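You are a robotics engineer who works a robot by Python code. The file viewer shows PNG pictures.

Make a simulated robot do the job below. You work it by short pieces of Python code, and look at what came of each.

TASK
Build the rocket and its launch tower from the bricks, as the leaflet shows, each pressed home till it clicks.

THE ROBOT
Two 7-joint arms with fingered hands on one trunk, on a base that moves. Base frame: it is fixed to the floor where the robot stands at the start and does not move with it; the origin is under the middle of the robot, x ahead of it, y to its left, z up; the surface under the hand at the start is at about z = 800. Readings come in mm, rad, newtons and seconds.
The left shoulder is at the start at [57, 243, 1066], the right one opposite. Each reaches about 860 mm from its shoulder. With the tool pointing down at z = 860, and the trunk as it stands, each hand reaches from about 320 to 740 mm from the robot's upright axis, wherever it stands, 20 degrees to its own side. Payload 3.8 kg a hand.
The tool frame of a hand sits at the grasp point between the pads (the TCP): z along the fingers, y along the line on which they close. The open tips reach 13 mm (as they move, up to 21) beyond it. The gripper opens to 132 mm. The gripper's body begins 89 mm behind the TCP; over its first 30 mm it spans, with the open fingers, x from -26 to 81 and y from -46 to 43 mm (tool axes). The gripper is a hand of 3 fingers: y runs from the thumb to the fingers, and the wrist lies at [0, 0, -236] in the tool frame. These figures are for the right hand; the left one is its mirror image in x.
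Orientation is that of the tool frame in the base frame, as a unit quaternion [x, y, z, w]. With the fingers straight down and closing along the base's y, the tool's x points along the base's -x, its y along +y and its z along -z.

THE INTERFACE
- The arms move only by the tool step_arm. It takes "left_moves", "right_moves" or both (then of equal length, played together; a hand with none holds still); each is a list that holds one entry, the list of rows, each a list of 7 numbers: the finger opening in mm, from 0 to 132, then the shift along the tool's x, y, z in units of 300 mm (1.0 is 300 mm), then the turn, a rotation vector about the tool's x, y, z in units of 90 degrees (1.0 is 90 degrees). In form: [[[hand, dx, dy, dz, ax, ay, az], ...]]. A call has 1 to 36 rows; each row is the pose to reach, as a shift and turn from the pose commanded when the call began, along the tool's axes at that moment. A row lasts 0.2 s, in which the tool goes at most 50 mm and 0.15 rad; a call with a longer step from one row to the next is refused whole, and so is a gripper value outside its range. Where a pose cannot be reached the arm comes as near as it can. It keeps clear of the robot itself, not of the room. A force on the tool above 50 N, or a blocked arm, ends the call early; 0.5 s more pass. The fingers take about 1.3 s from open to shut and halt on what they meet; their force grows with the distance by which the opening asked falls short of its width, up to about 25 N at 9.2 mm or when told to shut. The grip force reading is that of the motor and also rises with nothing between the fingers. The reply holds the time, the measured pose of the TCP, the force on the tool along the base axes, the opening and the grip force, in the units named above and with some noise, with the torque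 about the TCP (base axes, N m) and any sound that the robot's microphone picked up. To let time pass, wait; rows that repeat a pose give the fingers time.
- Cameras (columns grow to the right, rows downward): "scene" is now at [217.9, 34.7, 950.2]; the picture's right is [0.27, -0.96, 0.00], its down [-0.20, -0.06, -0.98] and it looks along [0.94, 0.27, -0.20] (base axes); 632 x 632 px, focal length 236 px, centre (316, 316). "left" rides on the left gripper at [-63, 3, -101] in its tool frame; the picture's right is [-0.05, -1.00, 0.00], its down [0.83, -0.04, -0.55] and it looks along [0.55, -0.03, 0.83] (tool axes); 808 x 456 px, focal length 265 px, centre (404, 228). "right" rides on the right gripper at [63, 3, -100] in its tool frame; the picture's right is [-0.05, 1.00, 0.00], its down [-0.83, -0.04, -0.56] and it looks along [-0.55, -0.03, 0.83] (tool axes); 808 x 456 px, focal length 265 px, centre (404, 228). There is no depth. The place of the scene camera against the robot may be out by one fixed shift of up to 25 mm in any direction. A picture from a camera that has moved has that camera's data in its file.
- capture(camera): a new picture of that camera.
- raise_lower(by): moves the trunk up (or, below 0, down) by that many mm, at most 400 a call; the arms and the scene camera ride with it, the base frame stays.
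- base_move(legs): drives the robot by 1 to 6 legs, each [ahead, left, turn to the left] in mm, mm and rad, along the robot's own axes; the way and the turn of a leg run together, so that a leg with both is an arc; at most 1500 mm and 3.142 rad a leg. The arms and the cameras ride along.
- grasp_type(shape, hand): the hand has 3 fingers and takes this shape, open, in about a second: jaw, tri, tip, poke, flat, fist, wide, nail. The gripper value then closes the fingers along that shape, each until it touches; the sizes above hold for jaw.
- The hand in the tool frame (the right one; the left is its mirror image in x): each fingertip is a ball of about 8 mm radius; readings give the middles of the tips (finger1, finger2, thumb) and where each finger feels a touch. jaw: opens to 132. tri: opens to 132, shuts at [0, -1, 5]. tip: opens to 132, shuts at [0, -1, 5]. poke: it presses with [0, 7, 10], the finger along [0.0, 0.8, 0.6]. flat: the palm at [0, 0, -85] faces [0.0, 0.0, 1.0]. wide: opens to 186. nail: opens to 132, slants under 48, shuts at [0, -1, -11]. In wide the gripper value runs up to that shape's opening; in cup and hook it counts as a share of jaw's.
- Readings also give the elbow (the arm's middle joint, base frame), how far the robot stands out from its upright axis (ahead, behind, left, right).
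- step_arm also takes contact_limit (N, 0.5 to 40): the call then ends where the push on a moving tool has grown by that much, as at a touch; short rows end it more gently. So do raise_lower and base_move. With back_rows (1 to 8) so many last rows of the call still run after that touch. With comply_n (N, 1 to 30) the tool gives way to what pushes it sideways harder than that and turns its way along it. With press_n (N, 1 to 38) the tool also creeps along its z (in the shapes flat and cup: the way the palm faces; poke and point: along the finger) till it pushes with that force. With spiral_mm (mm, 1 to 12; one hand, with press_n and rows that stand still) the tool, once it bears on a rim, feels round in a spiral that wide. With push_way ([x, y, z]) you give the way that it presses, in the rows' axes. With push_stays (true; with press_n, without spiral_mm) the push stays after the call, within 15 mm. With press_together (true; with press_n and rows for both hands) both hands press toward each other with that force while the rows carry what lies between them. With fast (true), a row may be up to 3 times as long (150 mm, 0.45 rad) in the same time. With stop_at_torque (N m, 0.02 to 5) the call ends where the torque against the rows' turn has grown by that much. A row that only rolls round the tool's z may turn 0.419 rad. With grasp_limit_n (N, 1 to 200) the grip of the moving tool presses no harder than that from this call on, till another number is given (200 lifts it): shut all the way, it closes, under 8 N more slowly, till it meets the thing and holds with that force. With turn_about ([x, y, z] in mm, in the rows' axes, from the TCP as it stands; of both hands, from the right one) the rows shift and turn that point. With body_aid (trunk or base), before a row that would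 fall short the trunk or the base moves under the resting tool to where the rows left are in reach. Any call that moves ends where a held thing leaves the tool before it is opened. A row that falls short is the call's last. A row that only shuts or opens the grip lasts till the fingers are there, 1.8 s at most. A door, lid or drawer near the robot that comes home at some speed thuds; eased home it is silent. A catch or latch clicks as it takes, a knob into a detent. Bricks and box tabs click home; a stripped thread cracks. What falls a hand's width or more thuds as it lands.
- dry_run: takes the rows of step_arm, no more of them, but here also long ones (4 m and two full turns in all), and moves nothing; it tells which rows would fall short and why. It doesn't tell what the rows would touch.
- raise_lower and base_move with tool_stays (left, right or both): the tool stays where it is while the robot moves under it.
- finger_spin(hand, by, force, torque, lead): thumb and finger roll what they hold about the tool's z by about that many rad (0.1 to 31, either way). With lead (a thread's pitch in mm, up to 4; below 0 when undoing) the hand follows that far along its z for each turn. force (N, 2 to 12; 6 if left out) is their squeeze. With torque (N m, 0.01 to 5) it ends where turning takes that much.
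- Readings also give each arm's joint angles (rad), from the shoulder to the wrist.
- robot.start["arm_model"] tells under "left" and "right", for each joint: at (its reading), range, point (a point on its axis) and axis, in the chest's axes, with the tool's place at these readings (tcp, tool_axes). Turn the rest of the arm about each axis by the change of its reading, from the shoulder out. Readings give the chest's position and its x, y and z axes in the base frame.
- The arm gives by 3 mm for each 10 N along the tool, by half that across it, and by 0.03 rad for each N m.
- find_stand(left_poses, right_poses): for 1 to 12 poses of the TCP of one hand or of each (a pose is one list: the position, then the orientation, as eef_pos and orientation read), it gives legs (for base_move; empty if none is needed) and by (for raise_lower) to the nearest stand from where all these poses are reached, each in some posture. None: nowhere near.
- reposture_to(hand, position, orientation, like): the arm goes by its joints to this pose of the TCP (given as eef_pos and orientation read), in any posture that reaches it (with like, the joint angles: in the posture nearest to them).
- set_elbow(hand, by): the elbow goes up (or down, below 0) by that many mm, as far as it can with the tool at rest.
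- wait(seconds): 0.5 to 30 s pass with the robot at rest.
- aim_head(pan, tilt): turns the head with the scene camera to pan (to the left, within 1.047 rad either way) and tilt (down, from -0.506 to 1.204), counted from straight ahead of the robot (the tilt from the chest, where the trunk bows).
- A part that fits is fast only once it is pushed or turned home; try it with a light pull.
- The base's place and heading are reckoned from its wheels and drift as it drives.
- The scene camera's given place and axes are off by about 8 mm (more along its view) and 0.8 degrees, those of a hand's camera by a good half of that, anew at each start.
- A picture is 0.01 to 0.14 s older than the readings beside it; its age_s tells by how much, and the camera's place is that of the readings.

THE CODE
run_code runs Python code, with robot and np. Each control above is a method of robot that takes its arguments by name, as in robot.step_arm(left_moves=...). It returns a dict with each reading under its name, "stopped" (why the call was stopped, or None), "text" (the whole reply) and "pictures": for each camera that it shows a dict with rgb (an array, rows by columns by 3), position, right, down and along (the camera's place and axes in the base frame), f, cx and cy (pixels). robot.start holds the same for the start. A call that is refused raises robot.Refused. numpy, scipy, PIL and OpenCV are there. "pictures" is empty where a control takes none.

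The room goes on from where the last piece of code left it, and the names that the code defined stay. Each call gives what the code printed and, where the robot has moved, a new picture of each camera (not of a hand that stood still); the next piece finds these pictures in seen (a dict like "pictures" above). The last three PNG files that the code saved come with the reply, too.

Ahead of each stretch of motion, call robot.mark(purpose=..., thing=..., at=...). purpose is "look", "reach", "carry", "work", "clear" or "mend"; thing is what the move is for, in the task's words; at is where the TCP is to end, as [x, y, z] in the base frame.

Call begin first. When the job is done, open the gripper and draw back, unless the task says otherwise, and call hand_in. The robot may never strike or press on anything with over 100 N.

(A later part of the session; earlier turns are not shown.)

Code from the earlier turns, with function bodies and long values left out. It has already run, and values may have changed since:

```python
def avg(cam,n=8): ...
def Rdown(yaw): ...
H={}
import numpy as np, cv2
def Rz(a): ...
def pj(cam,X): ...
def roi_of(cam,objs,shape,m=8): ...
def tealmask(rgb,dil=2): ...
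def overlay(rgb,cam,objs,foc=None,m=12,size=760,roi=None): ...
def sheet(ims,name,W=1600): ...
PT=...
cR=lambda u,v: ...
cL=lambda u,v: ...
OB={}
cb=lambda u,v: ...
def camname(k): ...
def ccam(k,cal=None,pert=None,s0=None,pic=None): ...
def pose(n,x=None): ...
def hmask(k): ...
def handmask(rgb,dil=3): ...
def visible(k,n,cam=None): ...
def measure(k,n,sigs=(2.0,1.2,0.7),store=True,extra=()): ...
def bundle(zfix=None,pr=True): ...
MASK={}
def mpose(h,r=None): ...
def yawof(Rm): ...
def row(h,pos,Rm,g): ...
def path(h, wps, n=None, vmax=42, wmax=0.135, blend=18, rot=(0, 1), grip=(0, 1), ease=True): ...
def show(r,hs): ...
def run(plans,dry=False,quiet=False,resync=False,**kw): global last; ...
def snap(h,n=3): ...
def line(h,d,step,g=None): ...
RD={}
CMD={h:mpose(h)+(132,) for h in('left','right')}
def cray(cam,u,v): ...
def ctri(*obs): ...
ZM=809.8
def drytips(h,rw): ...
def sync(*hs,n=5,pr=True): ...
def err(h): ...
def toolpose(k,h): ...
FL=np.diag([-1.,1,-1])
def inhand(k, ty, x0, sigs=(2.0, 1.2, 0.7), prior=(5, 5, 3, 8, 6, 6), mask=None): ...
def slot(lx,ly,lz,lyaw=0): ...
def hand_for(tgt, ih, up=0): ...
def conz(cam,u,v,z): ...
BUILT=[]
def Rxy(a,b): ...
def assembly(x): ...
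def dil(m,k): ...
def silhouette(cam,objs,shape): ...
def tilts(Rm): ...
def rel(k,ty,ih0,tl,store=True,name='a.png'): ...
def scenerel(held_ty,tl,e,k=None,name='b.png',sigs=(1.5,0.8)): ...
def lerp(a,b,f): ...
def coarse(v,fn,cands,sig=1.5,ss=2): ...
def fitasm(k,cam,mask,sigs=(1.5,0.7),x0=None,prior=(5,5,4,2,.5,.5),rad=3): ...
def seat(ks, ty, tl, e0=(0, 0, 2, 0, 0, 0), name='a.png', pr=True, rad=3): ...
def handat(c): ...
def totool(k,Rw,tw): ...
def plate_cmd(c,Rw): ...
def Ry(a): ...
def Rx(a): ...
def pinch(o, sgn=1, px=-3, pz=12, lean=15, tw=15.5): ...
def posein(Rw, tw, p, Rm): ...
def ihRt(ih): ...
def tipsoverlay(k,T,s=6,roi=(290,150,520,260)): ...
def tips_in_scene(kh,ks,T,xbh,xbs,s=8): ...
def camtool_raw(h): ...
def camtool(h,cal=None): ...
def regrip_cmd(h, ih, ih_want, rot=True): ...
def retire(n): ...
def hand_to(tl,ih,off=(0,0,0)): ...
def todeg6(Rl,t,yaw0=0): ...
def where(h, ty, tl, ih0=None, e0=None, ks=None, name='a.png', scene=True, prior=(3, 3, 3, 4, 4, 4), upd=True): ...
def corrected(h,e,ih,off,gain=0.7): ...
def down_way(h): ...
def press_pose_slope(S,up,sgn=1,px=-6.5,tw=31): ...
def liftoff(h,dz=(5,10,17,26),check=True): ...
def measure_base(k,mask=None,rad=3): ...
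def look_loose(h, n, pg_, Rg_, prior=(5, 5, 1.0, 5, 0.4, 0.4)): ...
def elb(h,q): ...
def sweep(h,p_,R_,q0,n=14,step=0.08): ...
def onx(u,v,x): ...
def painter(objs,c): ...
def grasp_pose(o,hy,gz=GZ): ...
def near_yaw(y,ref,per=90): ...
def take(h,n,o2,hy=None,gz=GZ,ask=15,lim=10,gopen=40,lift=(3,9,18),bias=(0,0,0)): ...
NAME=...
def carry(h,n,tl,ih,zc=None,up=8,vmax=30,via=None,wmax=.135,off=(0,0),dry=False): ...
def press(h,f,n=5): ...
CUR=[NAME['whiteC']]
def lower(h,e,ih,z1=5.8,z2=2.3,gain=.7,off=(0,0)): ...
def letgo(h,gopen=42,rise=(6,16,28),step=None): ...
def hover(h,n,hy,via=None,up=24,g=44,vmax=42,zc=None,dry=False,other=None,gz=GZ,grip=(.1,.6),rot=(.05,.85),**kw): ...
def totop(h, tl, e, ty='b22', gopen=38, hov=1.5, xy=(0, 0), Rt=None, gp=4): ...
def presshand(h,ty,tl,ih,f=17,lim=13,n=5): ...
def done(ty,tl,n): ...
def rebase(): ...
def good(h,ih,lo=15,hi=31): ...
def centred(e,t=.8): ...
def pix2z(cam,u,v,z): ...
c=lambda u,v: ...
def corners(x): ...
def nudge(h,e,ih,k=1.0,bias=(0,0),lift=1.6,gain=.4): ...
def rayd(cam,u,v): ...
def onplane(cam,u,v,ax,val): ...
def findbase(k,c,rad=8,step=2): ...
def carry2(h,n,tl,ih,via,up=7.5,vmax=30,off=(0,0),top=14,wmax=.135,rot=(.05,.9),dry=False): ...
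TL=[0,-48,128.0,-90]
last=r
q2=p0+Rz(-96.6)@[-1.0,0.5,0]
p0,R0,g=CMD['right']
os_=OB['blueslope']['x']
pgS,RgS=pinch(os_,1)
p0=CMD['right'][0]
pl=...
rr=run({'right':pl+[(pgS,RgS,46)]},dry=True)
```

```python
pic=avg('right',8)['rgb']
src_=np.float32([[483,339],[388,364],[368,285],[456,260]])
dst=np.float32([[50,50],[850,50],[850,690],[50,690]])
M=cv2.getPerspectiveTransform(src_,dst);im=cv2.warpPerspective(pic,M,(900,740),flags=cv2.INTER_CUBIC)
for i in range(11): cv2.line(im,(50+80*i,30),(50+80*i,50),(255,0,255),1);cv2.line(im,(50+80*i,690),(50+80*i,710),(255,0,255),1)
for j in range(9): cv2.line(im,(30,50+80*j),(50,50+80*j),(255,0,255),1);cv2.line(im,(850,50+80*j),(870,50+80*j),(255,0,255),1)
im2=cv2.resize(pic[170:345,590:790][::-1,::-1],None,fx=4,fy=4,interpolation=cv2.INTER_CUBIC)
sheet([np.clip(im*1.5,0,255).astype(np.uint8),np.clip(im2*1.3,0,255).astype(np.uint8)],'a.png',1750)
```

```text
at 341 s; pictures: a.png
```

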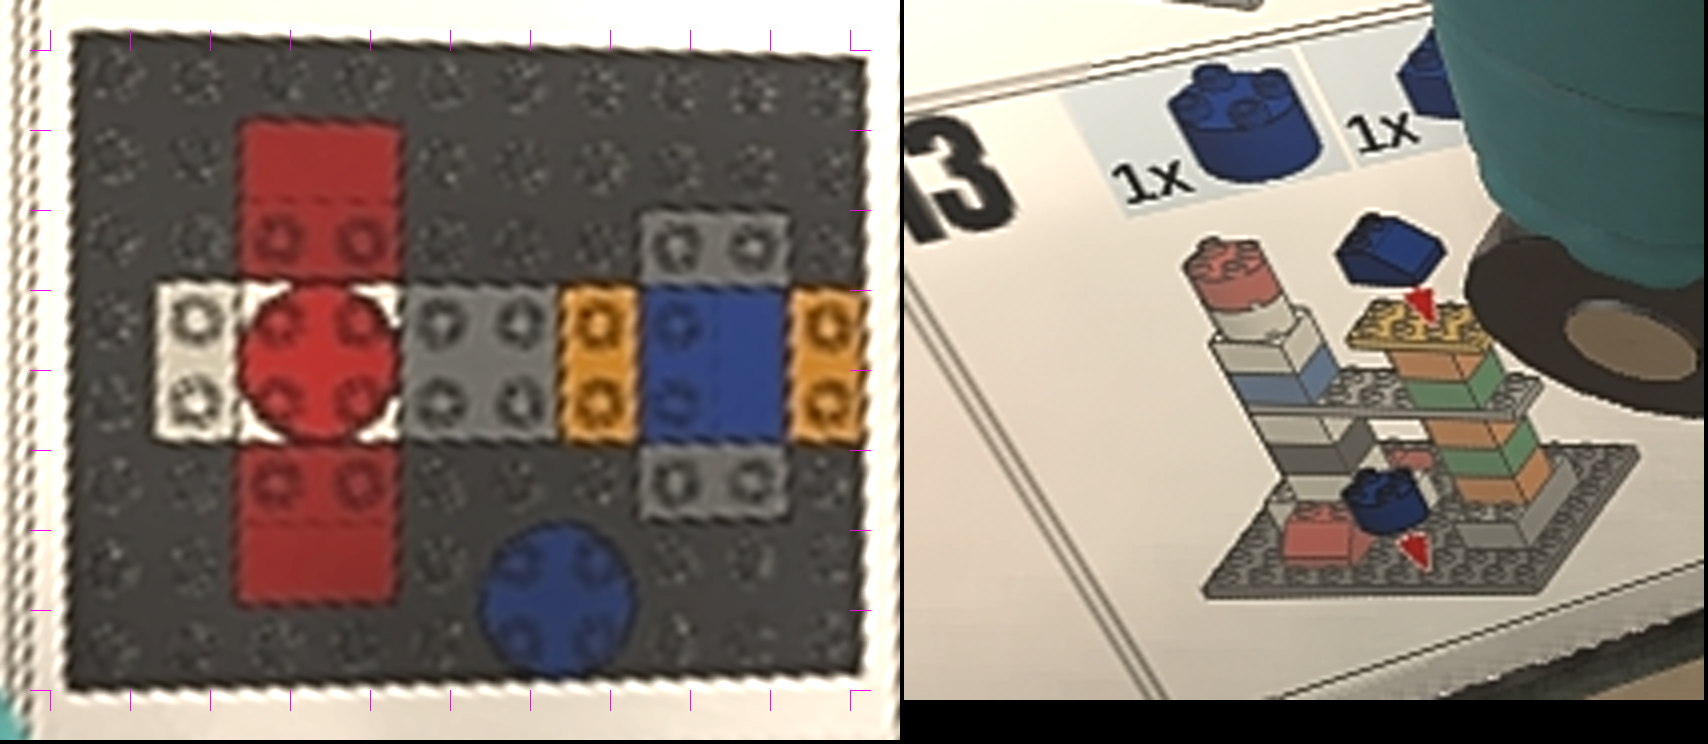

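```python
def gridview(k,h,axis,val,roi,s=3):
    p,Rm=mpose(h,RD[k]);cam=ccam(k);rgb=H[k]['rgb']
    im=cv2.resize(rgb[roi[1]:roi[3],roi[0]:roi[2]],None,fx=s,fy=s,interpolation=cv2.INTER_CUBIC).copy()
    for a in range(-100,101,10):
        for z in range(-260,21,10):
            t=[a,val,z] if axis==0 else [val,a,z]
            uv=(pj(cam,np.array([p+Rm@t]))[0]-roi[:2])*s
            cv2.circle(im,(int(uv[0]),int(uv[1])),4 if (a%50==0 and z%50==0) else 1+(a%50==0 or z%50==0),(255,0,0) if (a%50==0 or z%50==0) else (255,255,0),-1)
    return im
sheet([gridview('S68','left',0,0,(290,0,560,350)),gridview('S54','left',1,0,(290,0,520,350))],'a.png',1700)
print({k:v for k,v in last.items() if 'stand' in k or 'chest' in k or 'base' in k or 'out' in k})
```

```text
{"right joints allow a turn about the tool's z of": [3.142, -2.967], 'stands out': [647.0, 280.0, 556.0, 466.0], 'chest position': [189.6, 138.3, 1074.6], 'chest axes': [[0.8924, -0.0037, -0.4512], [0.0041, 1.0, -0.0001], [0.4512, -0.0018, 0.8924]]}
at 341 s; pictures: a.png
```

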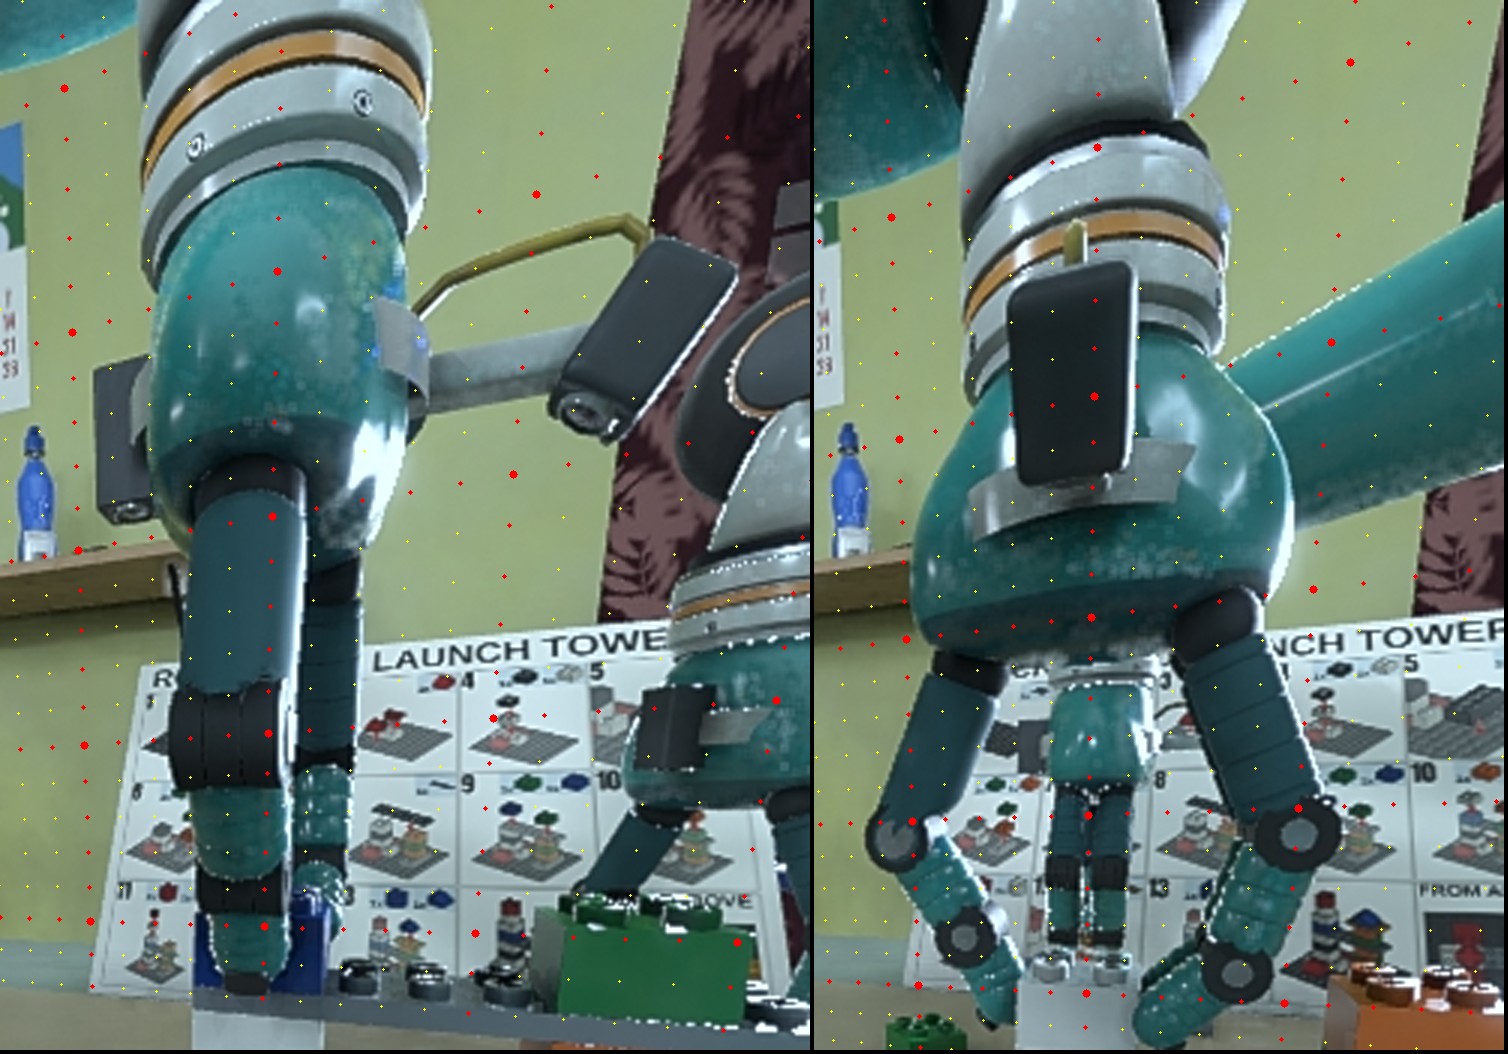

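```python
src='''
def handpts(h,g):
    # spheres (x,y,z,r) in the tool frame, jaw/tip shape at gap g
    f=(g-25)/16.;o=[]
    def chain(x,pts,w):
        for (a,b) in zip(pts[:-1],pts[1:]):
            for t in np.linspace(0,1,5):
                q=np.array(a)*(1-t)+np.array(b)*t
                for dx in ((-w,w) if w else (0,)): o.append([x+dx*min(1,(t+(a is not pts[0]))),q[0],q[1],q[2]])
    for x in(-12,12): chain(x,[(g/2+7.5,5,8),(38+7*f,-10-4*f,7.5),(48+5*f,-43-3*f,8.5),(35,-90,9)],2.5)
    chain(0,[(-g/2-8.5,4,8),(-28-7.5*f,-15-2*f,9),(-47-5*f,-45-2*f,12),(-33,-88,12)],3)
    for z,a,b in((-102,29,47),(-120,29,47),(-140,29,42),(-160,33,35),(-190,36,36),(-236,45,45)):
        for t in np.linspace(0,2*np.pi,20,endpoint=False):
            c,s=np.cos(t),np.sin(t);o.append([(a-10)*np.sign(c)*abs(c)**.6,(b-10)*np.sign(s)*abs(s)**.6,z,10])
    sg=1 if h=='left' else -1
    for z in(-106,-121,-136):
        for y in(-10,0,10): o.append([sg*42,y,z,2.5])
    for x,z in((-60,-108),(-68,-103),(-86,-130),(-74,-138),(-45,-118)):
        for y in(-9,9): o.append([sg*x,y,z,4])
    return np.array(o,float)
def clearance(h,w,gap=None,skip=(),extra=None):
    S=handpts(h,w[2] if gap is None else gap)
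    if extra is not None: S=np.r_[S,extra]
    X=S[:,:3]@w[1].T+w[0];best=(1e9,None,None)
    for (P,Ro,t),nm in zip(assembly(np.r_[OB['base']['x'],0,0]),['base']+[b[2] for b in BUILT]):
        if nm in skip: continue
        L=(X-t)@Ro;ds=[np.linalg.norm(np.maximum(np.abs(L-[0,0,P['h']/2])-[P['a'],P['b'],P['h']/2],0),axis=1)]
        if nm in('red1','red2','blueslope'): ds[0]=np.maximum(ds[0],(L[:,0]*15.2+(L[:,2]-19.2)*16)/22.07)
        for st in P['st']:
            r=np.maximum(np.linalg.norm(L[:,:2]-st[:2],axis=1)-4.6,0);dz=np.maximum(np.abs(L[:,2]-st[2]-2.25)-2.25,0);ds.append(np.hypot(r,dz))
        d=np.min(ds,0)-S[:,3];i=int(np.argmin(d))
        if d[i]<best[0]: best=(round(float(d[i]),1),nm,S[i].round(0).tolist())
    return best
def roundgrip(c,hy,lean=11,zc=11.2):
    # left hand, leaning toward its camera; c = bottom centre of the round brick
    Lh=Rz(hy)@Ry(lean)
    return np.array(c[:3],float)+[0,0,zc]-Lh@[0,1.9,-5.0],Lh@FL
'''
open('blib18.py','w').write(src);exec(compile(src,'/workdir/runs/start0/blib18.py','exec'))
S=slot(-48,-16,6.4,0)
for hyl in (160,165,170):
    for up,g in((3.6,24.5),(3.6,36),(12,24.5),(25,38)):
        p,Rm=roundgrip(S+[0,0,up,0],S[3]+hyl)
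        print(hyl,up,g,clearance('left',(p,Rm,g),skip=('base',)),clearance('left',(p,Rm,g)))
p,Rm=roundgrip(S,S[3]+165);print(p,Rm[:,2],'cam corner',p+Rm@[-88,0,-130],p+Rm@[-68,0,-100],'wrist',p+Rm@[0,0,-236])
pts=np.array([p+Rm@t for t in([-88,-12,-130],[-88,12,-130],[-68,0,-100],[-76,0,-140],[-45,0,-236])])
ims=[]
for k in ['R38','L61','R63']:
    im=H[k]['rgb'].copy();cam=ccam(k)
    im=cv2.copyMakeBorder(im,100,100,200,200,cv2.BORDER_CONSTANT)
    for u,v in pj(cam,pts): cv2.circle(im,(int(u)+200,int(v)+100),5,(255,0,255),-1)
    ims.append(cv2.resize(im,None,fx=.68,fy=.68));print(k,pj(cam,pts).round(0).tolist())
sheet(ims,'a.png',1700)
```

```text
160 3.6 24.5 (0.5, 'red1', [-1.0, -23.0, -1.0, 8.0]) (0.5, 'red1', [-1.0, -23.0, -1.0, 8.0])
160 3.6 36 (-2.8, 'red1', [1.0, -28.0, -1.0, 8.0]) (-2.8, 'red1', [1.0, -28.0, -1.0, 8.0])
160 12 24.5 (3.9, 'red1', [0.0, -21.0, 4.0, 8.0]) (3.9, 'red1', [0.0, -21.0, 4.0, 8.0])
160 25 38 (8.6, 'blue', [3.0, -51.0, -47.0, 12.0]) (8.6, 'blue', [3.0, -51.0, -47.0, 12.0])
165 3.6 24.5 (0.4, 'red1', [1.0, -23.0, -1.0, 8.0]) (0.4, 'red1', [1.0, -23.0, -1.0, 8.0])
165 3.6 36 (-3.3, 'red1', [0.0, -26.0, 4.0, 8.0]) (-3.3, 'red1', [0.0, -26.0, 4.0, 8.0])
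165 12 24.5 (3.3, 'grey', [12.0, 20.0, 5.0, 8.0]) (3.3, 'grey', [12.0, 20.0, 5.0, 8.0])
165 25 38 (10.9, 'red1', [0.0, -28.0, 4.0, 8.0]) (10.9, 'red1', [0.0, -28.0, 4.0, 8.0])
170 3.6 24.5 (-0.3, 'grey', [12.0, 20.0, 5.0, 8.0]) (-0.3, 'grey', [12.0, 20.0, 5.0, 8.0])
170 3.6 36 (-2.7, 'red1', [0.0, -26.0, 4.0, 8.0]) (-2.7, 'red1', [0.0, -26.0, 4.0, 8.0])
170 12 24.5 (1.9, 'grey', [12.0, 20.0, 5.0, 8.0]) (1.9, 'grey', [12.0, 20.0, 5.0, 8.0])
170 25 38 (11.2, 'grey', [12.0, 26.0, 5.0, 8.0]) (11.2, 'grey', [12.0, 26.0, 5.0, 8.0])
[489.86 128.64 832.3 ] [ 0.18 -0.07 -0.98] cam corner [386.44 169.48 943.12] [410.03 160.17 917.49] wrist [ 447.97  145.18 1063.97]
R38 [[820.0, 364.0], [896.0, 328.0], [731.0, 285.0], [886.0, 377.0], [8275.0, 5693.0]]
L61 [[767.0, 239.0], [833.0, 190.0], [691.0, 173.0], [822.0, 226.0], [5123.0, 1970.0]]
R63 [[-42.0, 57.0], [0.0, 126.0], [116.0, 100.0], [-38.0, 106.0], [-3995.0, 706.0]]
at 341 s; pictures: a.png
```

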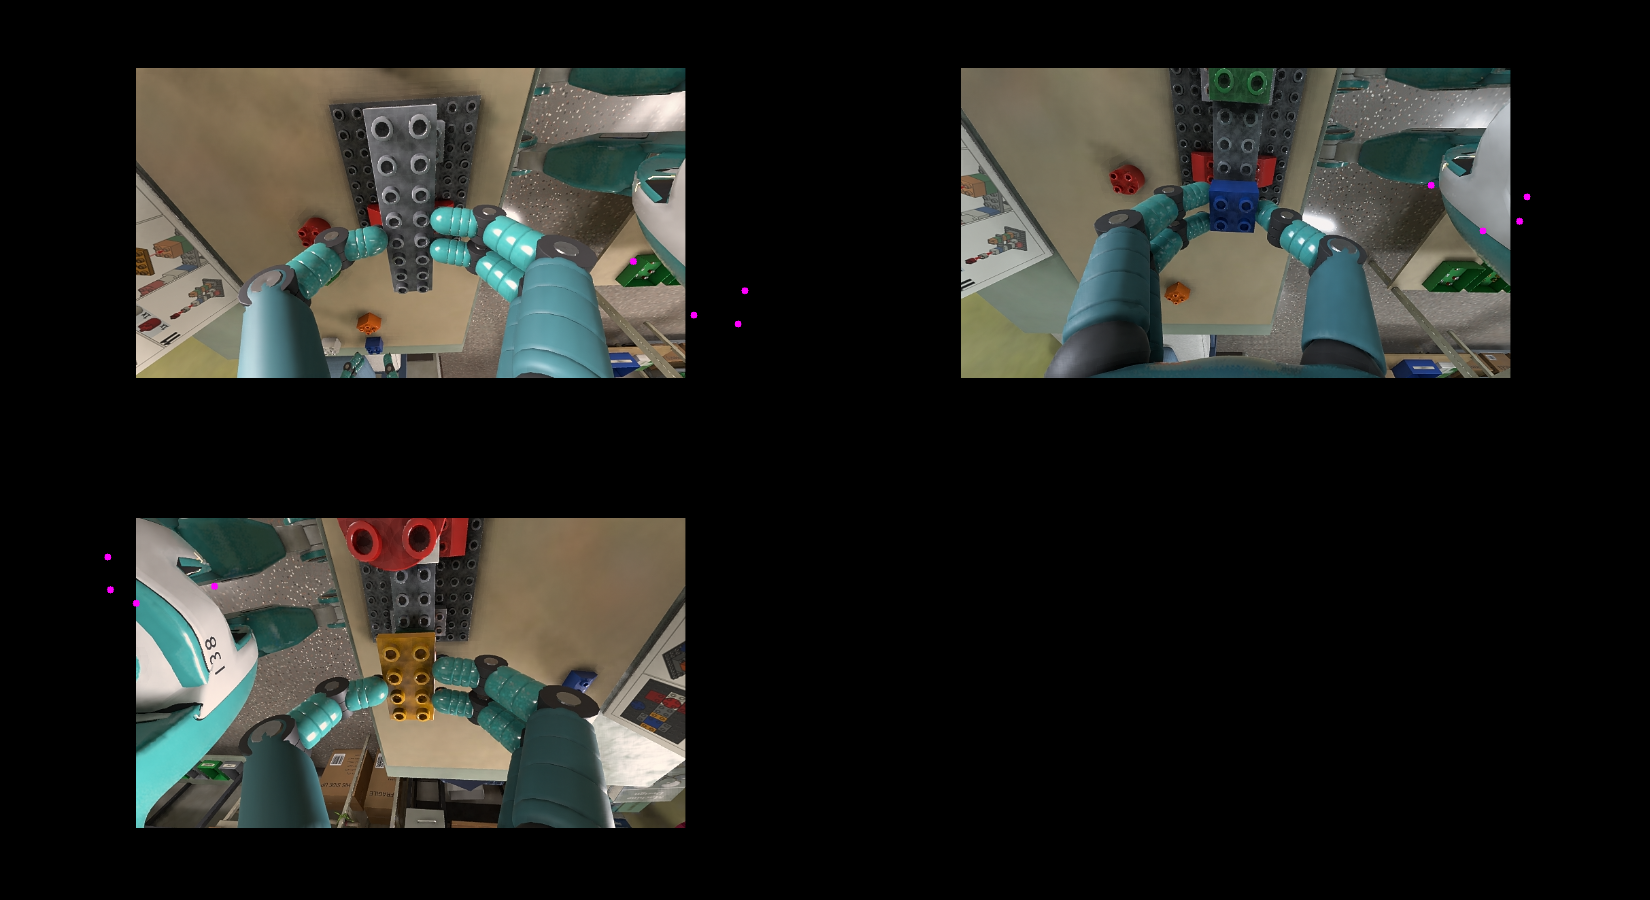

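```python
def tri2(obs):
    A=np.zeros((3,3));b=np.zeros(3)
    for k,u,v in obs:
        cam=ccam(k);d=rayd(cam,u,v);d/=np.linalg.norm(d);P=np.eye(3)-np.outer(d,d);A+=P;b+=P@cam[1]
    X=np.linalg.solve(A,b);return X,[pj(ccam(k),X[None])[0].round(0).tolist() for k,u,v in obs],[RD[k]['chest position'] for k,u,v in obs]
print(tri2([('R45',797,150),('R63',110,182)]))
print(tri2([('R47',797,157),('R68',113,180)]))
ob=OB['blueround']['x'];S=slot(-48,-16,6.4,0)
hyT=S[3]+162;hyP=near_yaw(ob[3],hyT+90)+162-180;print(ob,hyT,hyP)
wP=roundgrip(ob,hyP)+(38,);wT=roundgrip(S,hyT)+(24.5,)
print('pick',wP[0],clearance('left',wP),clearance('left',(wP[0]+[0,0,24],wP[1],44)))
rr=robot.dry_run(left_moves=[[row('left',np.array([560,30,1010.]),wP[1],40),row('left',wP[0]+[0,0,24],wP[1],40),row('left',*wP),row('left',np.array([480,40,870.]),roundgrip(S,200)[1],24),row('left',wT[0]+[0,0,30],wT[1],24),row('left',*wT)]])
print(rr['text'])
```

```text
(array([289.22, 108.34, 860.35]), [[796.0, 150.0], [109.0, 182.0]], [[189.4, 138.6, 1075.8], [188.2, 136.6, 1073.7]])
(array([303.04, 111.74, 863.54]), [[815.0, 157.0], [121.0, 176.0]], [[188.3, 138.9, 1075.9], [189.6, 138.6, 1073.8]])
[560.6   17.15 809.8   86.98] 155.45084356938574 248.98450951869364
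pick [558.49  16.94 825.9 ] (16.4, 'yellow', [42.0, -10.0, -106.0, 2.0]) (18.3, 'long', [3.0, -53.0, -47.0, 12.0])
every row is in reach
left fingertips at the last pose, as now bent (base frame): [[468.0, 107.0, 825.0], [490.0, 97.0, 830.0], [504.0, 157.0, 828.0]]
at 341 s; pictures: scene
```

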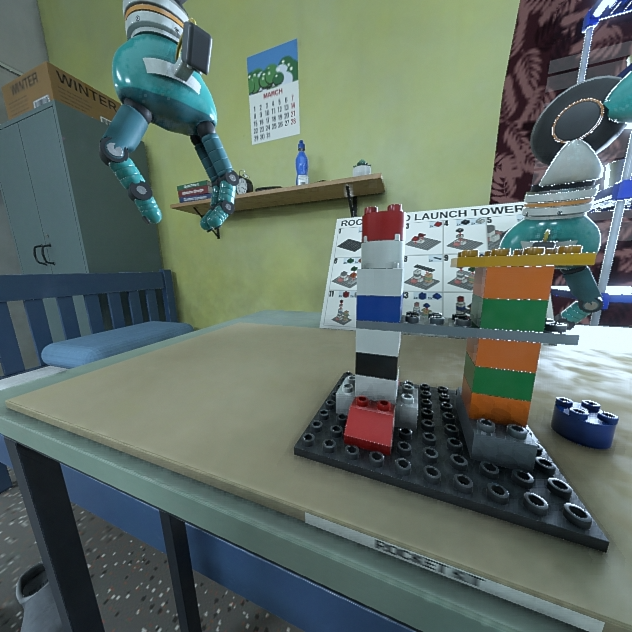

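```python
from scipy.spatial import cKDTree
print({k:(v if np.size(v)<6 else '...') for k,v in PT['slope'].items() if k!='faces'})
def surf(ty,nm):
    P=PT[ty];a,b,hh=P['a'],P['b'],P['h'];o=[]
    xs=np.linspace(-a,a,int(2*a)+1);ys=np.linspace(-b,b,int(2*b)+1)
    top=lambda x:np.minimum(hh,hh-(hh-4.8)*x/16) if ty=='slope' else np.full_like(x,hh)
    X,Y=np.meshgrid(xs,ys);o.append(np.c_[X.ravel(),Y.ravel(),top(X.ravel())]);o.append(np.c_[X.ravel(),Y.ravel(),0*X.ravel()])
    for f in np.linspace(0,1,int(hh)+1):
        for s in(-1,1): o.append(np.c_[xs,0*xs+s*b,top(xs)*f]);o.append(np.c_[0*ys+s*a,ys,top(0*ys+s*a)*f])
    t=np.linspace(0,2*np.pi,24,endpoint=False)
    for st in P['st']:
        for r_,z in((4.6,1.5),(4.6,3),(4.6,4.5),(3,4.5)): o.append(st+np.c_[r_*np.cos(t),r_*np.sin(t),0*t+z])
    return np.concatenate(o)
def mktree():
    global TREE,TN,TREEB
    pts=[];TN=[]
    for ty,l,nm in BUILT:
        p=surf(ty,nm)@Rz(l[3]).T+np.array(l[:3],float);pts.append(p);TN+=[nm]*len(p)
    TREE=cKDTree(np.concatenate(pts));TREEB=cKDTree(surf('base','base'))
mktree()
def clearance(h,w,gap=None,base=False,extra=None):
    S=handpts(h,w[2] if gap is None else gap)
    if extra is not None: S=np.r_[S,extra]
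    b=OB['base']['x'];L=(S[:,:3]@w[1].T+w[0]-b[:3])@Rz(b[3]);d,j=(TREEB if base else TREE).query(L);d=d-S[:,3];i=int(np.argmin(d))
    return round(float(d[i]),1),'base' if base else TN[j[i]],S[i].round(0).astype(int).tolist()
S=slot(-48,-16,6.4,0)
for hyl in (130,140,150,155,160,165):
  for lean in (11,):
    o=[]
    for up,g in((3.6,24.5),(3.6,33),(10,34),(20,36),(35,36)):
        p,Rm=roundgrip(S+[0,0,up,0],S[3]+hyl,lean);o.append(clearance('left',(p,Rm,g)))
    print(hyl,lean,[x[:2] for x in o],o[1][2],'base',clearance('left',roundgrip(S+[0,0,3.6,0],S[3]+hyl,lean)+(24.5,),base=True))
```

```text
Traceback (most recent call last):
  File "code195", line 2, in <module>
    print({k:(v if np.size(v)<6 else '...') for k,v in PT['slope'].items() if k!='faces'})
                   ~~~~~~~^^^
ValueError: setting an array element with a sequence. The requested array has an inhomogeneous shape after 2 dimensions. The detected shape was (6, 2) + inhomogeneous part.
at 341 s; pictures: none, as the robot has not moved
```

```python
print(str(PT['slope'])[:1500])
def surf(ty,nm):
    P=PT[ty];a,b,hh=P['a'],P['b'],P['h'];o=[]
    xs=np.linspace(-a,a,int(2*a)+1);ys=np.linspace(-b,b,int(2*b)+1)
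    top=lambda x:np.minimum(hh,hh-(hh-6.0)*x/16) if ty=='slope' else np.full_like(x,hh)
    X,Y=np.meshgrid(xs,ys);o.append(np.c_[X.ravel(),Y.ravel(),top(X.ravel())]);o.append(np.c_[X.ravel(),Y.ravel(),0*X.ravel()])
    for f in np.linspace(0,1,int(hh)+1):
        for s in(-1,1): o.append(np.c_[xs,0*xs+s*b,top(xs)*f]);o.append(np.c_[0*ys+s*a,ys,top(0*ys+s*a)*f])
    t=np.linspace(0,2*np.pi,24,endpoint=False)
    for st in P['st']:
        for r_,z in((4.6,1.5),(4.6,3),(4.6,4.5),(3,4.5)): o.append(st+np.c_[r_*np.cos(t),r_*np.sin(t),0*t+z])
    return np.concatenate(o)
def mktree():
    global TREE,TN,TREEB
    pts=[];TN=[]
    for ty,l,nm in BUILT:
        p=surf(ty,nm)@Rz(l[3]).T+np.array(l[:3],float);pts.append(p);TN+=[nm]*len(p)
    TREE=cKDTree(np.concatenate(pts));TREEB=cKDTree(surf('base','base'))
mktree()
def clearance(h,w,gap=None,base=False,extra=None):
    S=handpts(h,w[2] if gap is None else gap)
    if extra is not None: S=np.r_[S,extra]
    b=OB['base']['x'];L=(S[:,:3]@w[1].T+w[0]-b[:3])@Rz(b[3]);d,j=(TREEB if base else TREE).query(L);d=d-S[:,3];i=int(np.argmin(d))
    return round(float(d[i]),1),'base' if base else TN[j[i]],S[i].round(0).astype(int).tolist()
S=slot(-48,-16,6.4,0)
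for hyl in (130,140,150,155,160,165):
  for lean in (11,):
    o=[]
    for up,g in((3.6,24.5),(3.6,33),(10,34),(20,36),(35,36)):
        p,Rm=roundgrip(S+[0,0,up,0],S[3]+hyl,lean);o.append(clearance('left',(p,Rm,g)))
    print(hyl,lean,[x[:2] for x in o],o[1][2],'base',clearance('left',roundgrip(S+[0,0,3.6,0],S[3]+hyl,lean)+(24.5,),base=True))
```

```text
{'F': [(array([[ 15.8, -15.8,   0. ],
       [ 15.8,  15.8,   0. ],
       [ 15.8,  15.8,   6.2],
       [ 15.8, -15.8,   6.2]]), 1), (array([[ 15.8, -15.8,   6.2],
       [ 15.8,  15.8,   6.2],
       [  0. ,  15.8,  19.2],
       [  0. , -15.8,  19.2]]), 5), (array([[  0. , -15.8,  19.2],
       [  0. ,  15.8,  19.2],
       [-15.8,  15.8,  19.2],
       [-15.8, -15.8,  19.2]]), 0), (array([[-15.8, -15.8,  19.2],
       [-15.8,  15.8,  19.2],
       [-15.8,  15.8,   0. ],
       [-15.8, -15.8,   0. ]]), 2), (array([[-15.8, -15.8,   0. ],
       [ 15.8, -15.8,   0. ],
       [ 15.8, -15.8,   6.2],
       [  0. , -15.8,  19.2],
       [-15.8, -15.8,  19.2]]), 3), (array([[-15.8,  15.8,  19.2],
       [  0. ,  15.8,  19.2],
       [ 15.8,  15.8,   6.2],
       [ 15.8,  15.8,   0. ],
       [-15.8,  15.8,   0. ]]), 4)], 'N': array([[ 1.  ,  0.  ,  0.  ],
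       [ 0.64, -0.  ,  0.77],
       [ 0.  , -0.  ,  1.  ],
       [-1.  ,  0.  ,  0.  ],
       [ 0.  , -1.  ,  0.  ],
       [-0.  ,  1.  ,  0.  ]]), 'st': array([[-8. , -8. , 19.2],
       [-8. ,  8. , 19.2]]), 'h': 19.2, 'a': 15.8, 'b': 15.8, 'g': {'p': 16.0, 'hb': 19.2, 'hp': 6.4, 'sr': 4.6, 'sh': 4.5, 'hr': 3.0, 'gap': 0.2, 'lip': 6.2}, 'kind': 'slope'}
130 11 [(-11.0, 'whiteA'), (-10.9, 'whiteA'), (-11.1, 'whiteA'), (-11.6, 'long'), (-11.6, 'blue')] [-3, -50, -46, 12] base (4.3, 'base', [0, -21, 4, 8])
140 11 [(-6.1, 'whiteA'), (-7.6, 'whiteA'), (-7.8, 'whiteA'), (-8.2, 'long'), (-8.2, 'blue')] [3, -50, -46, 12] base (3.4, 'base', [-12, 20, 5, 8])
150 11 [(1.5, 'whiteA'), (-1.0, 'red1'), (0.2, 'whiteA'), (-0.0, 'long'), (-0.0, 'blue')] [-1, -27, -1, 8] base (2.4, 'base', [-12, 20, 5, 8])
155 11 [(2.6, 'red1'), (-1.1, 'red1'), (1.0, 'red1'), (4.3, 'long'), (4.3, 'blue')] [-1, -27, -1, 8] base (2.1, 'base', [-12, 20, 5, 8])
160 11 [(2.8, 'red1'), (-0.9, 'red1'), (1.2, 'red1'), (7.6, 'red1'), (8.7, 'blue')] [0, -25, 4, 8] base (1.9, 'base', [-12, 20, 5, 8])
165 11 [(1.4, 'grey'), (-1.0, 'red1'), (1.9, 'red1'), (8.5, 'red1'), (13.3, 'blue')] [0, -25, 4, 8] base (1.8, 'base', [-12, 20, 5, 8])
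at 341 s; pictures: none, as the robot has not moved
```

```python
def probe(w):
    pre=[row('left',np.array([560,30,1010.]),wP[1],40),row('left',wP[0]+[0,0,35],wP[1],40)]
    t=robot.dry_run(left_moves=[pre+[row('left',*w)]])['text'].split('\n')[0];return t[:230]
for nm,c,hy in(('seat',S[:3]+[0,0,30],hyT),('corner',np.array([480,40,845.]),200)):
    for dx in (0,-20,-40,-60,-80):
        print(nm,dx,probe(roundgrip(c+[dx,0,0],hy)+(24,)))
```

```text
seat 0 every row is in reach
seat -20 every row is in reach
seat -40 every row is in reach
seat -60 left hand would fall short: row 3 (row 3: the arm would meet the robot's body; short by 14.0 mm and 0.14 rad; the last pose is in reach with the trunk moved by -50.0 mm; with body_aid the robot looks for a place from which the row
seat -80 left hand would fall short: row 3 (row 3: the arm would meet the robot's body; short by 33.0 mm and 0.314 rad; the last pose is in reach with the trunk moved by -50.0 mm; with body_aid the robot looks for a place from which the ro
corner 0 every row is in reach
corner -20 every row is in reach
corner -40 every row is in reach
corner -60 every row is in reach
corner -80 every row is in reach
at 341 s; pictures: scene
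```

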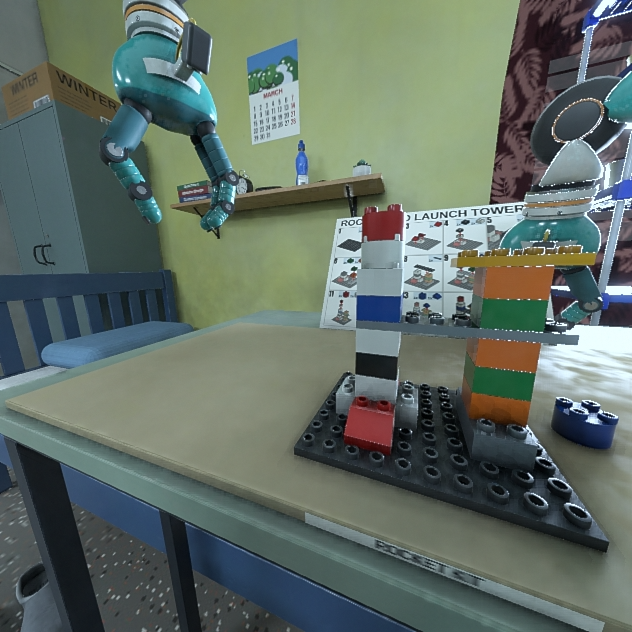

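```python
def dense(h,pl,k=3,start=None):
    a=[start or CMD[h]]+list(pl);return [lerp(a[i],a[i+1],(j+1)/k) for i in range(len(pl)) for j in range(k)]
def other(w):
    A=handpts('left',w[2]);B=handpts('right',CMD['right'][2]);XA=A[:,:3]@w[1].T+w[0];XB=B[:,:3]@CMD['right'][1].T+CMD['right'][0]
    return round(float((np.linalg.norm(XA[:,None]-XB[None],axis=2)-A[:,3,None]-B[None,:,3]).min()),0)
pH=wP[0]+[0,0,24]
plA=path('left',([[570,250,1012],[558,90,1012],[556,8,990],pH+[0,-6,40],pH],wP[1],42),vmax=40,blend=18,rot=(.1,.6))
print(len(plA),min(clearance('left',w) for w in dense('left',plA)),min(other(w) for w in plA))
keep=CMD['left'];CMD['left']=(wP[0]+[0,0,18],wP[1],24.5)
wTT=roundgrip(S+[0,0,9,0],hyT)
plB=path('left',([[535,0,862],[488,18,866],[470,70,866],[478,120,864],wTT[0]+[0,0,14]],wTT[1],24.5),vmax=26,blend=16,rot=(.05,.75))
brick=np.array([[*(FL@Ry(-11)@(np.array([a,b,z])-[0,0,11.2])+FL@[0,1.9,-5.0]),8] for a,b in((8,0),(-8,0),(0,8),(0,-8),(5.7,5.7),(-5.7,5.7),(5.7,-5.7),(-5.7,-5.7)) for z in(4,12)])
cl=[clearance('left',w,extra=brick) for w in dense('left',plB)];print(len(plB),min(cl),[c[0] for c in cl[2::3]])
CMD['left']=keep
rr=run({'left':plA+[wP,(wP[0]+[0,0,18],wP[1],24.5)]+plB[::2]+[wTT+(24.5,)]},dry=True)
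```

```text
15 (18.3, 'long', [3, -52, -47, 12]) 24.0
16 (9.3, 'grey', [4, 8, 13, 8]) [25.4, 27.0, 27.3, 26.3, 25.4, 27.0, 28.7, 29.6, 30.4, 27.1, 22.8, 20.5, 19.7, 18.5, 12.4, 9.3]
DRY every row is in reach
left fingertips at the last pose, as now bent (base frame): [[468.0, 107.0, 834.0], [490.0, 97.0, 839.0], [504.0, 157.0, 837.0]]
at 341 s; pictures: scene
```

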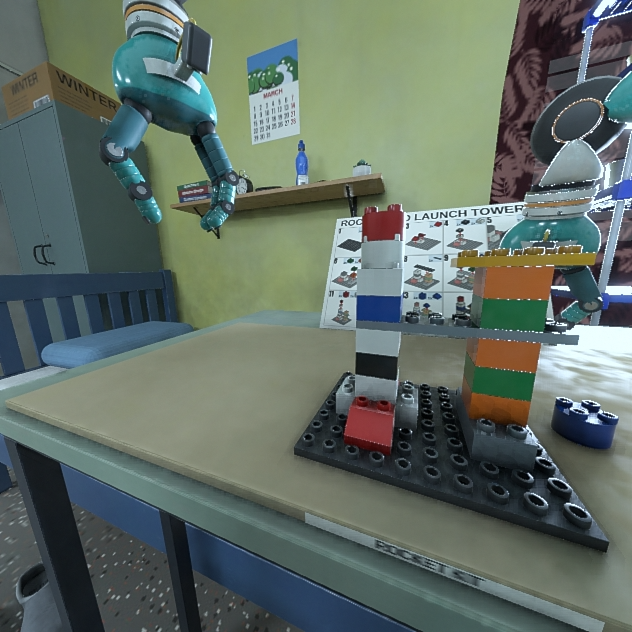

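```python
CUR[0]=NAME['blueround']
robot.mark(purpose='reach',thing=NAME['blueround'],at=wP[0].tolist())
r=run({'left':plA})
OB['blueround']['x'][3]=near_yaw(OB['blueround']['x'][3],hyP+18)
o2=look_loose('left','blueround',None,None);print(o2,last['left_fingertips'])
```

```text
t=344.2 | L [559.7  16.3 849.8] yaw -111.1 tilt [ 4.  10.3] F [1.  0.5 0.6] gap 42.8 gf 0.1
    {"left joints allow a turn about the tool's z of": [4.189, -1.745]}
L76 blueround offset in brick axes [-0.18 -0.27 -0.06  0.23] [0.1  0.05 0.15 0.21] [15.5]
[560.34  17.34 809.74 267.21] [[-11.8, 29.4, 5.2], [12.3, 29.6, 5.3], [0.5, -29.5, 3.3]]
at 344 s; pictures: scene, left, a.png
```

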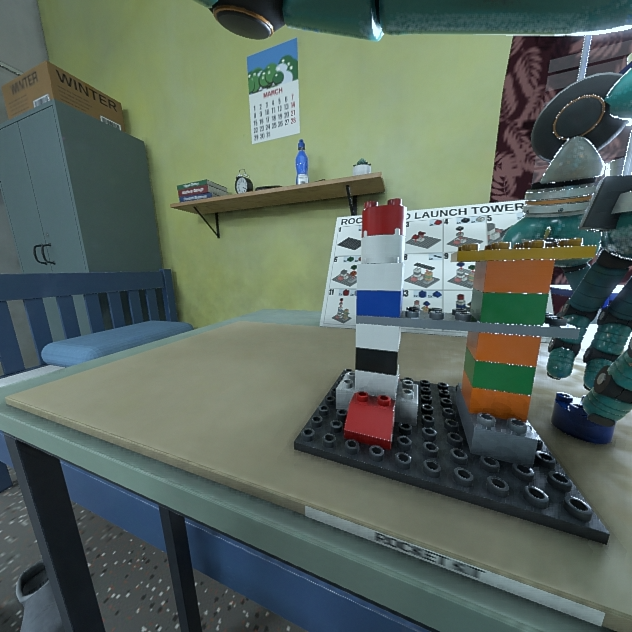

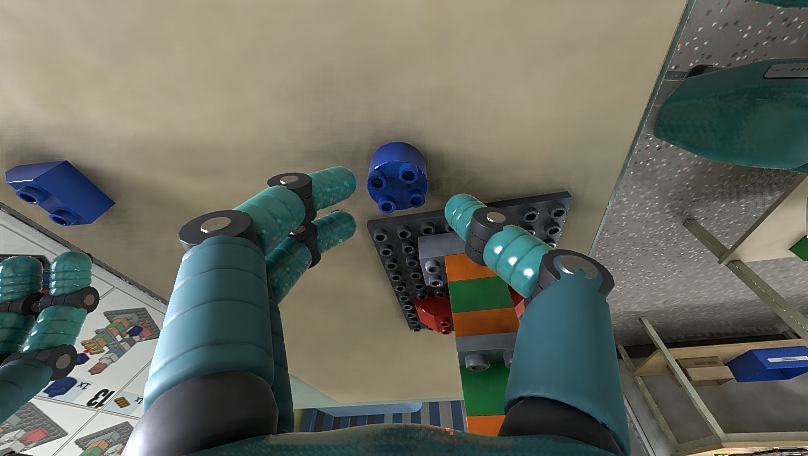

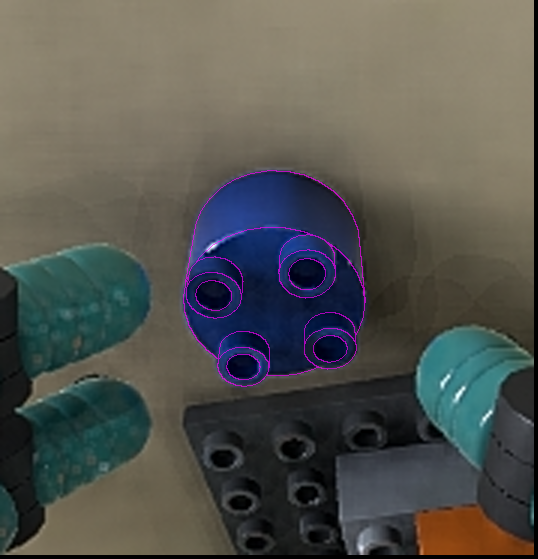

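```python
o2[2]=ZM;hyP=o2[3]-18
pg,Rg=roundgrip(o2,hyP,zc=10.9)
r=run({'left':path('left',([pg],Rg,38),vmax=11)+[(pg,Rg,12),(pg,Rg,12)]},grasp_limit_n=10)
retire('blueround');robot.mark(purpose='carry',thing=NAME['blueround'],at=(pg+[0,0,18]).tolist())
r=run({'left':[(pg+[0,0,z],Rg,12) for z in (3,9,18)]});print(r['left_fingertips'])
k=snap('left');ih0=posein(Rz(o2[3]),o2[:3],pg,Rg)
IH,sd,rs,sc=inhand(k,'round',ih0,sigs=(2.5,1.5,.7),prior=(2,2,1.5,6,3,3));print(ih0,'inhand',IH,sd,rs)
sheet([overlay(H[k]['rgb'],*sc[:2],m=40,size=700)],'a.png')
```

```text
t=346.3 | L [559.3  15.7 825.1] yaw -111.1 tilt [ 4.  10.2] F [1.  0.1 2.3] gap 26.2 gf 9.8
    {'left_mean force': [0.65, -0.11, 1.78], 'left_touch': [[-11.4, 16.5, 8.6], [8.0, 13.5, 3.9], [-0.3, -14.9, 2.8]], 'right_mean force': [-0.01, -0.02, 0.18], "left joints allow a turn about the tool's z of": [4.189, -1.745]}
t=347.3 | L [558.7  16.8 842.1] yaw -111.1 tilt [ 4.  10.3] F [1.1 0.  0.2] gap 25.9 gf 10.2
    {'left_touch': [[-9.3, 16.0, 4.8], [7.5, 14.0, 4.2], [0.3, -14.6, 4.3]], "left joints allow a turn about the tool's z of": [4.189, -1.745]}
[[-12.3, 21.1, 4.4], [11.6, 18.9, 5.2], [0.2, -21.2, 4.0]]
[  2.08   1.9  -15.7   18.     0.   -11.  ] inhand [  3.18   1.3  -10.11  18.42   0.36  -6.31] [0.28 0.21 0.35 0.37 0.57 0.38] [17.5]
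at 347 s; pictures: scene, left, a.png
```

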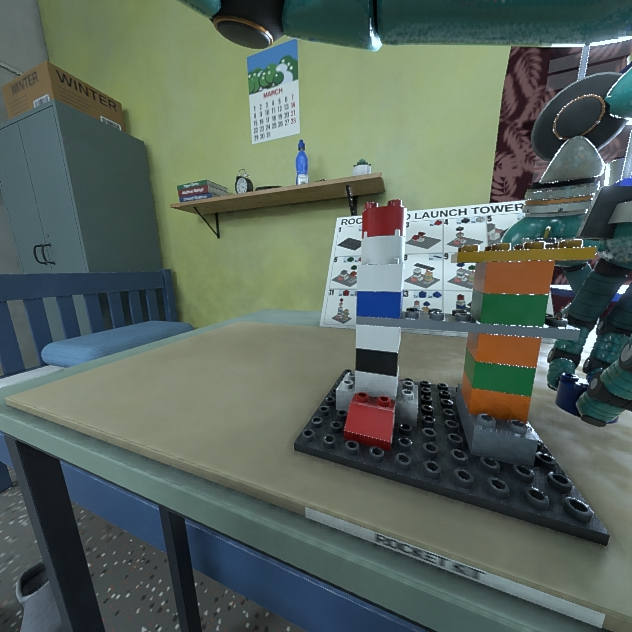

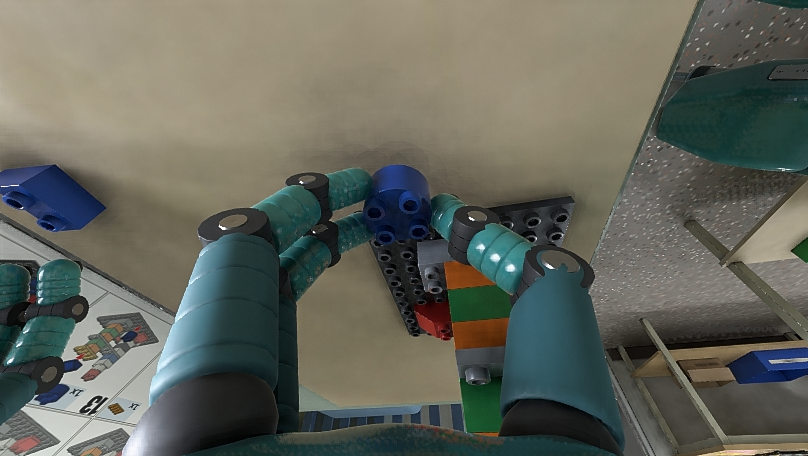

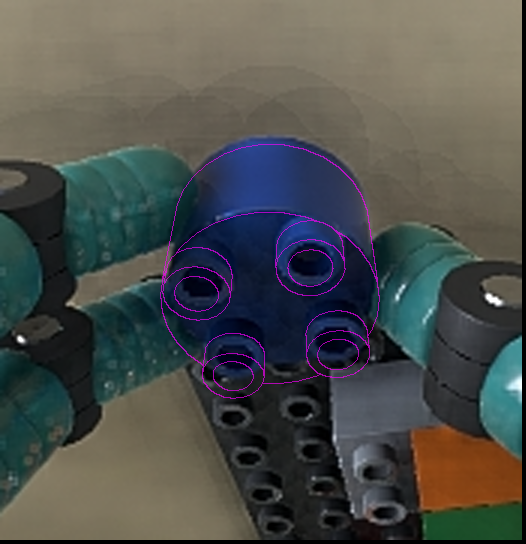

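```python
k=snap('left',6)
IH,sd,rs,sc=inhand(k,'round',ih0+[0.5,0,0.7,0,0,0],sigs=(1.2,.7),prior=(1,1,.7,3,1.5,1.5));print('inhand',IH,sd,rs)
br=np.clip(H[k]['rgb']*2.0,0,255).astype(np.uint8)
roi=roi_of(sc[0],sc[1],br.shape,20)
sheet([overlay(br,*sc[:2],roi=roi,size=800),cv2.resize(br[roi[1]:roi[3],roi[0]:roi[2]],None,fx=6,fy=6,interpolation=cv2.INTER_CUBIC)],'a.png',1700)
```

```text
inhand [  1.88   1.54 -15.2   18.34   1.24  -7.32] [0.21 0.16 0.29 0.3  0.42 0.32] [16.7]
at 347 s; pictures: a.png
```

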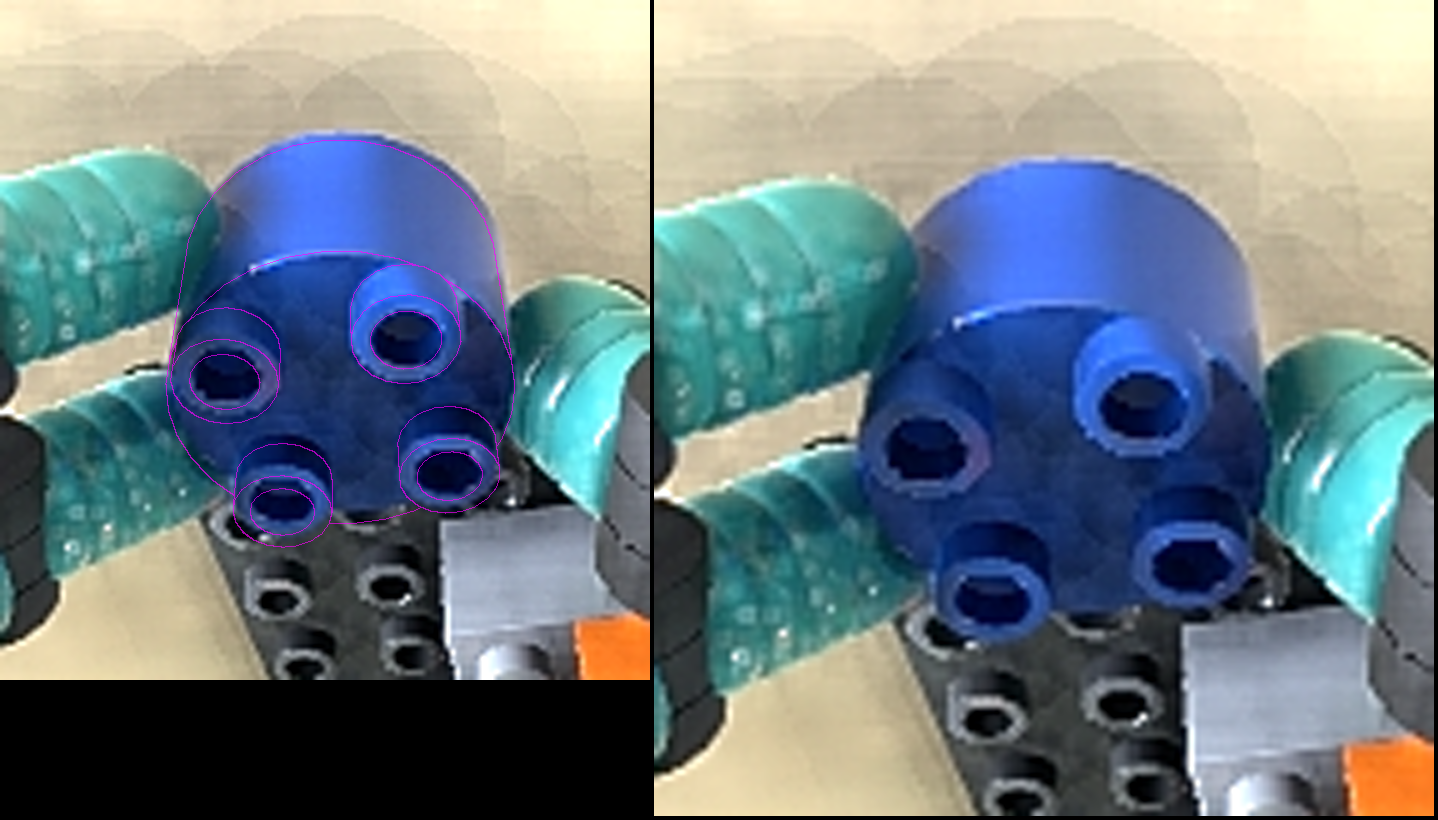

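```python
def bluefy(k):
    rgb=H[k]['rgb'].astype(np.float32);s=rgb.sum(2)+12
    b=(rgb[...,2]-np.maximum(rgb[...,0],rgb[...,1]))/s
    a=np.clip(cv2.GaussianBlur(b,(0,0),.5)/0.16,0,1)[...,None]
    out=a*np.clip(np.sqrt(rgb/255)*230,0,255)+(1-a)*np.array([120,120,120.])
    k2=k+'b';H[k2]=dict(H[k],rgb=out.astype(np.uint8));MASK[k2]=hmask(k);return k2
kb=bluefy(k)
IH,sd,rs,sc=inhand(kb,'round',ih0+[0.5,0,0.7,0,0,0],sigs=(1.2,.7),prior=(2,2,1.5,3,3,3));print('inhand',IH,sd,rs)
P2=np.array([[924,449],[1142,403],[992,598],[1189,564]],float);P2[:,0]-=654;P2=(P2+.5)/6-.5+roi[:2]
cam_=sc[0];st=PT['round']['st']+[0,0,4.5];uv0=pj(cam_,st@sc[1][0][1].T+sc[1][0][2]);idx=[int(np.argmin(np.linalg.norm(uv0-p,axis=1))) for p in P2]
print((uv0[idx]-P2).round(2))
sheet([overlay(br,*sc[:2],roi=roi,size=800),overlay(H[kb]['rgb'],*sc[:2],roi=roi,size=800)],'a.png',1700)
```

```text
inhand [  1.42   1.01 -17.61  17.69  -0.02  -8.56] [0.13 0.09 0.16 0.13 0.23 0.17] [14.9]
[[0.96 0.66]
 [0.18 0.99]
 [0.59 1.11]
 [0.56 0.63]]
at 347 s; pictures: a.png
```

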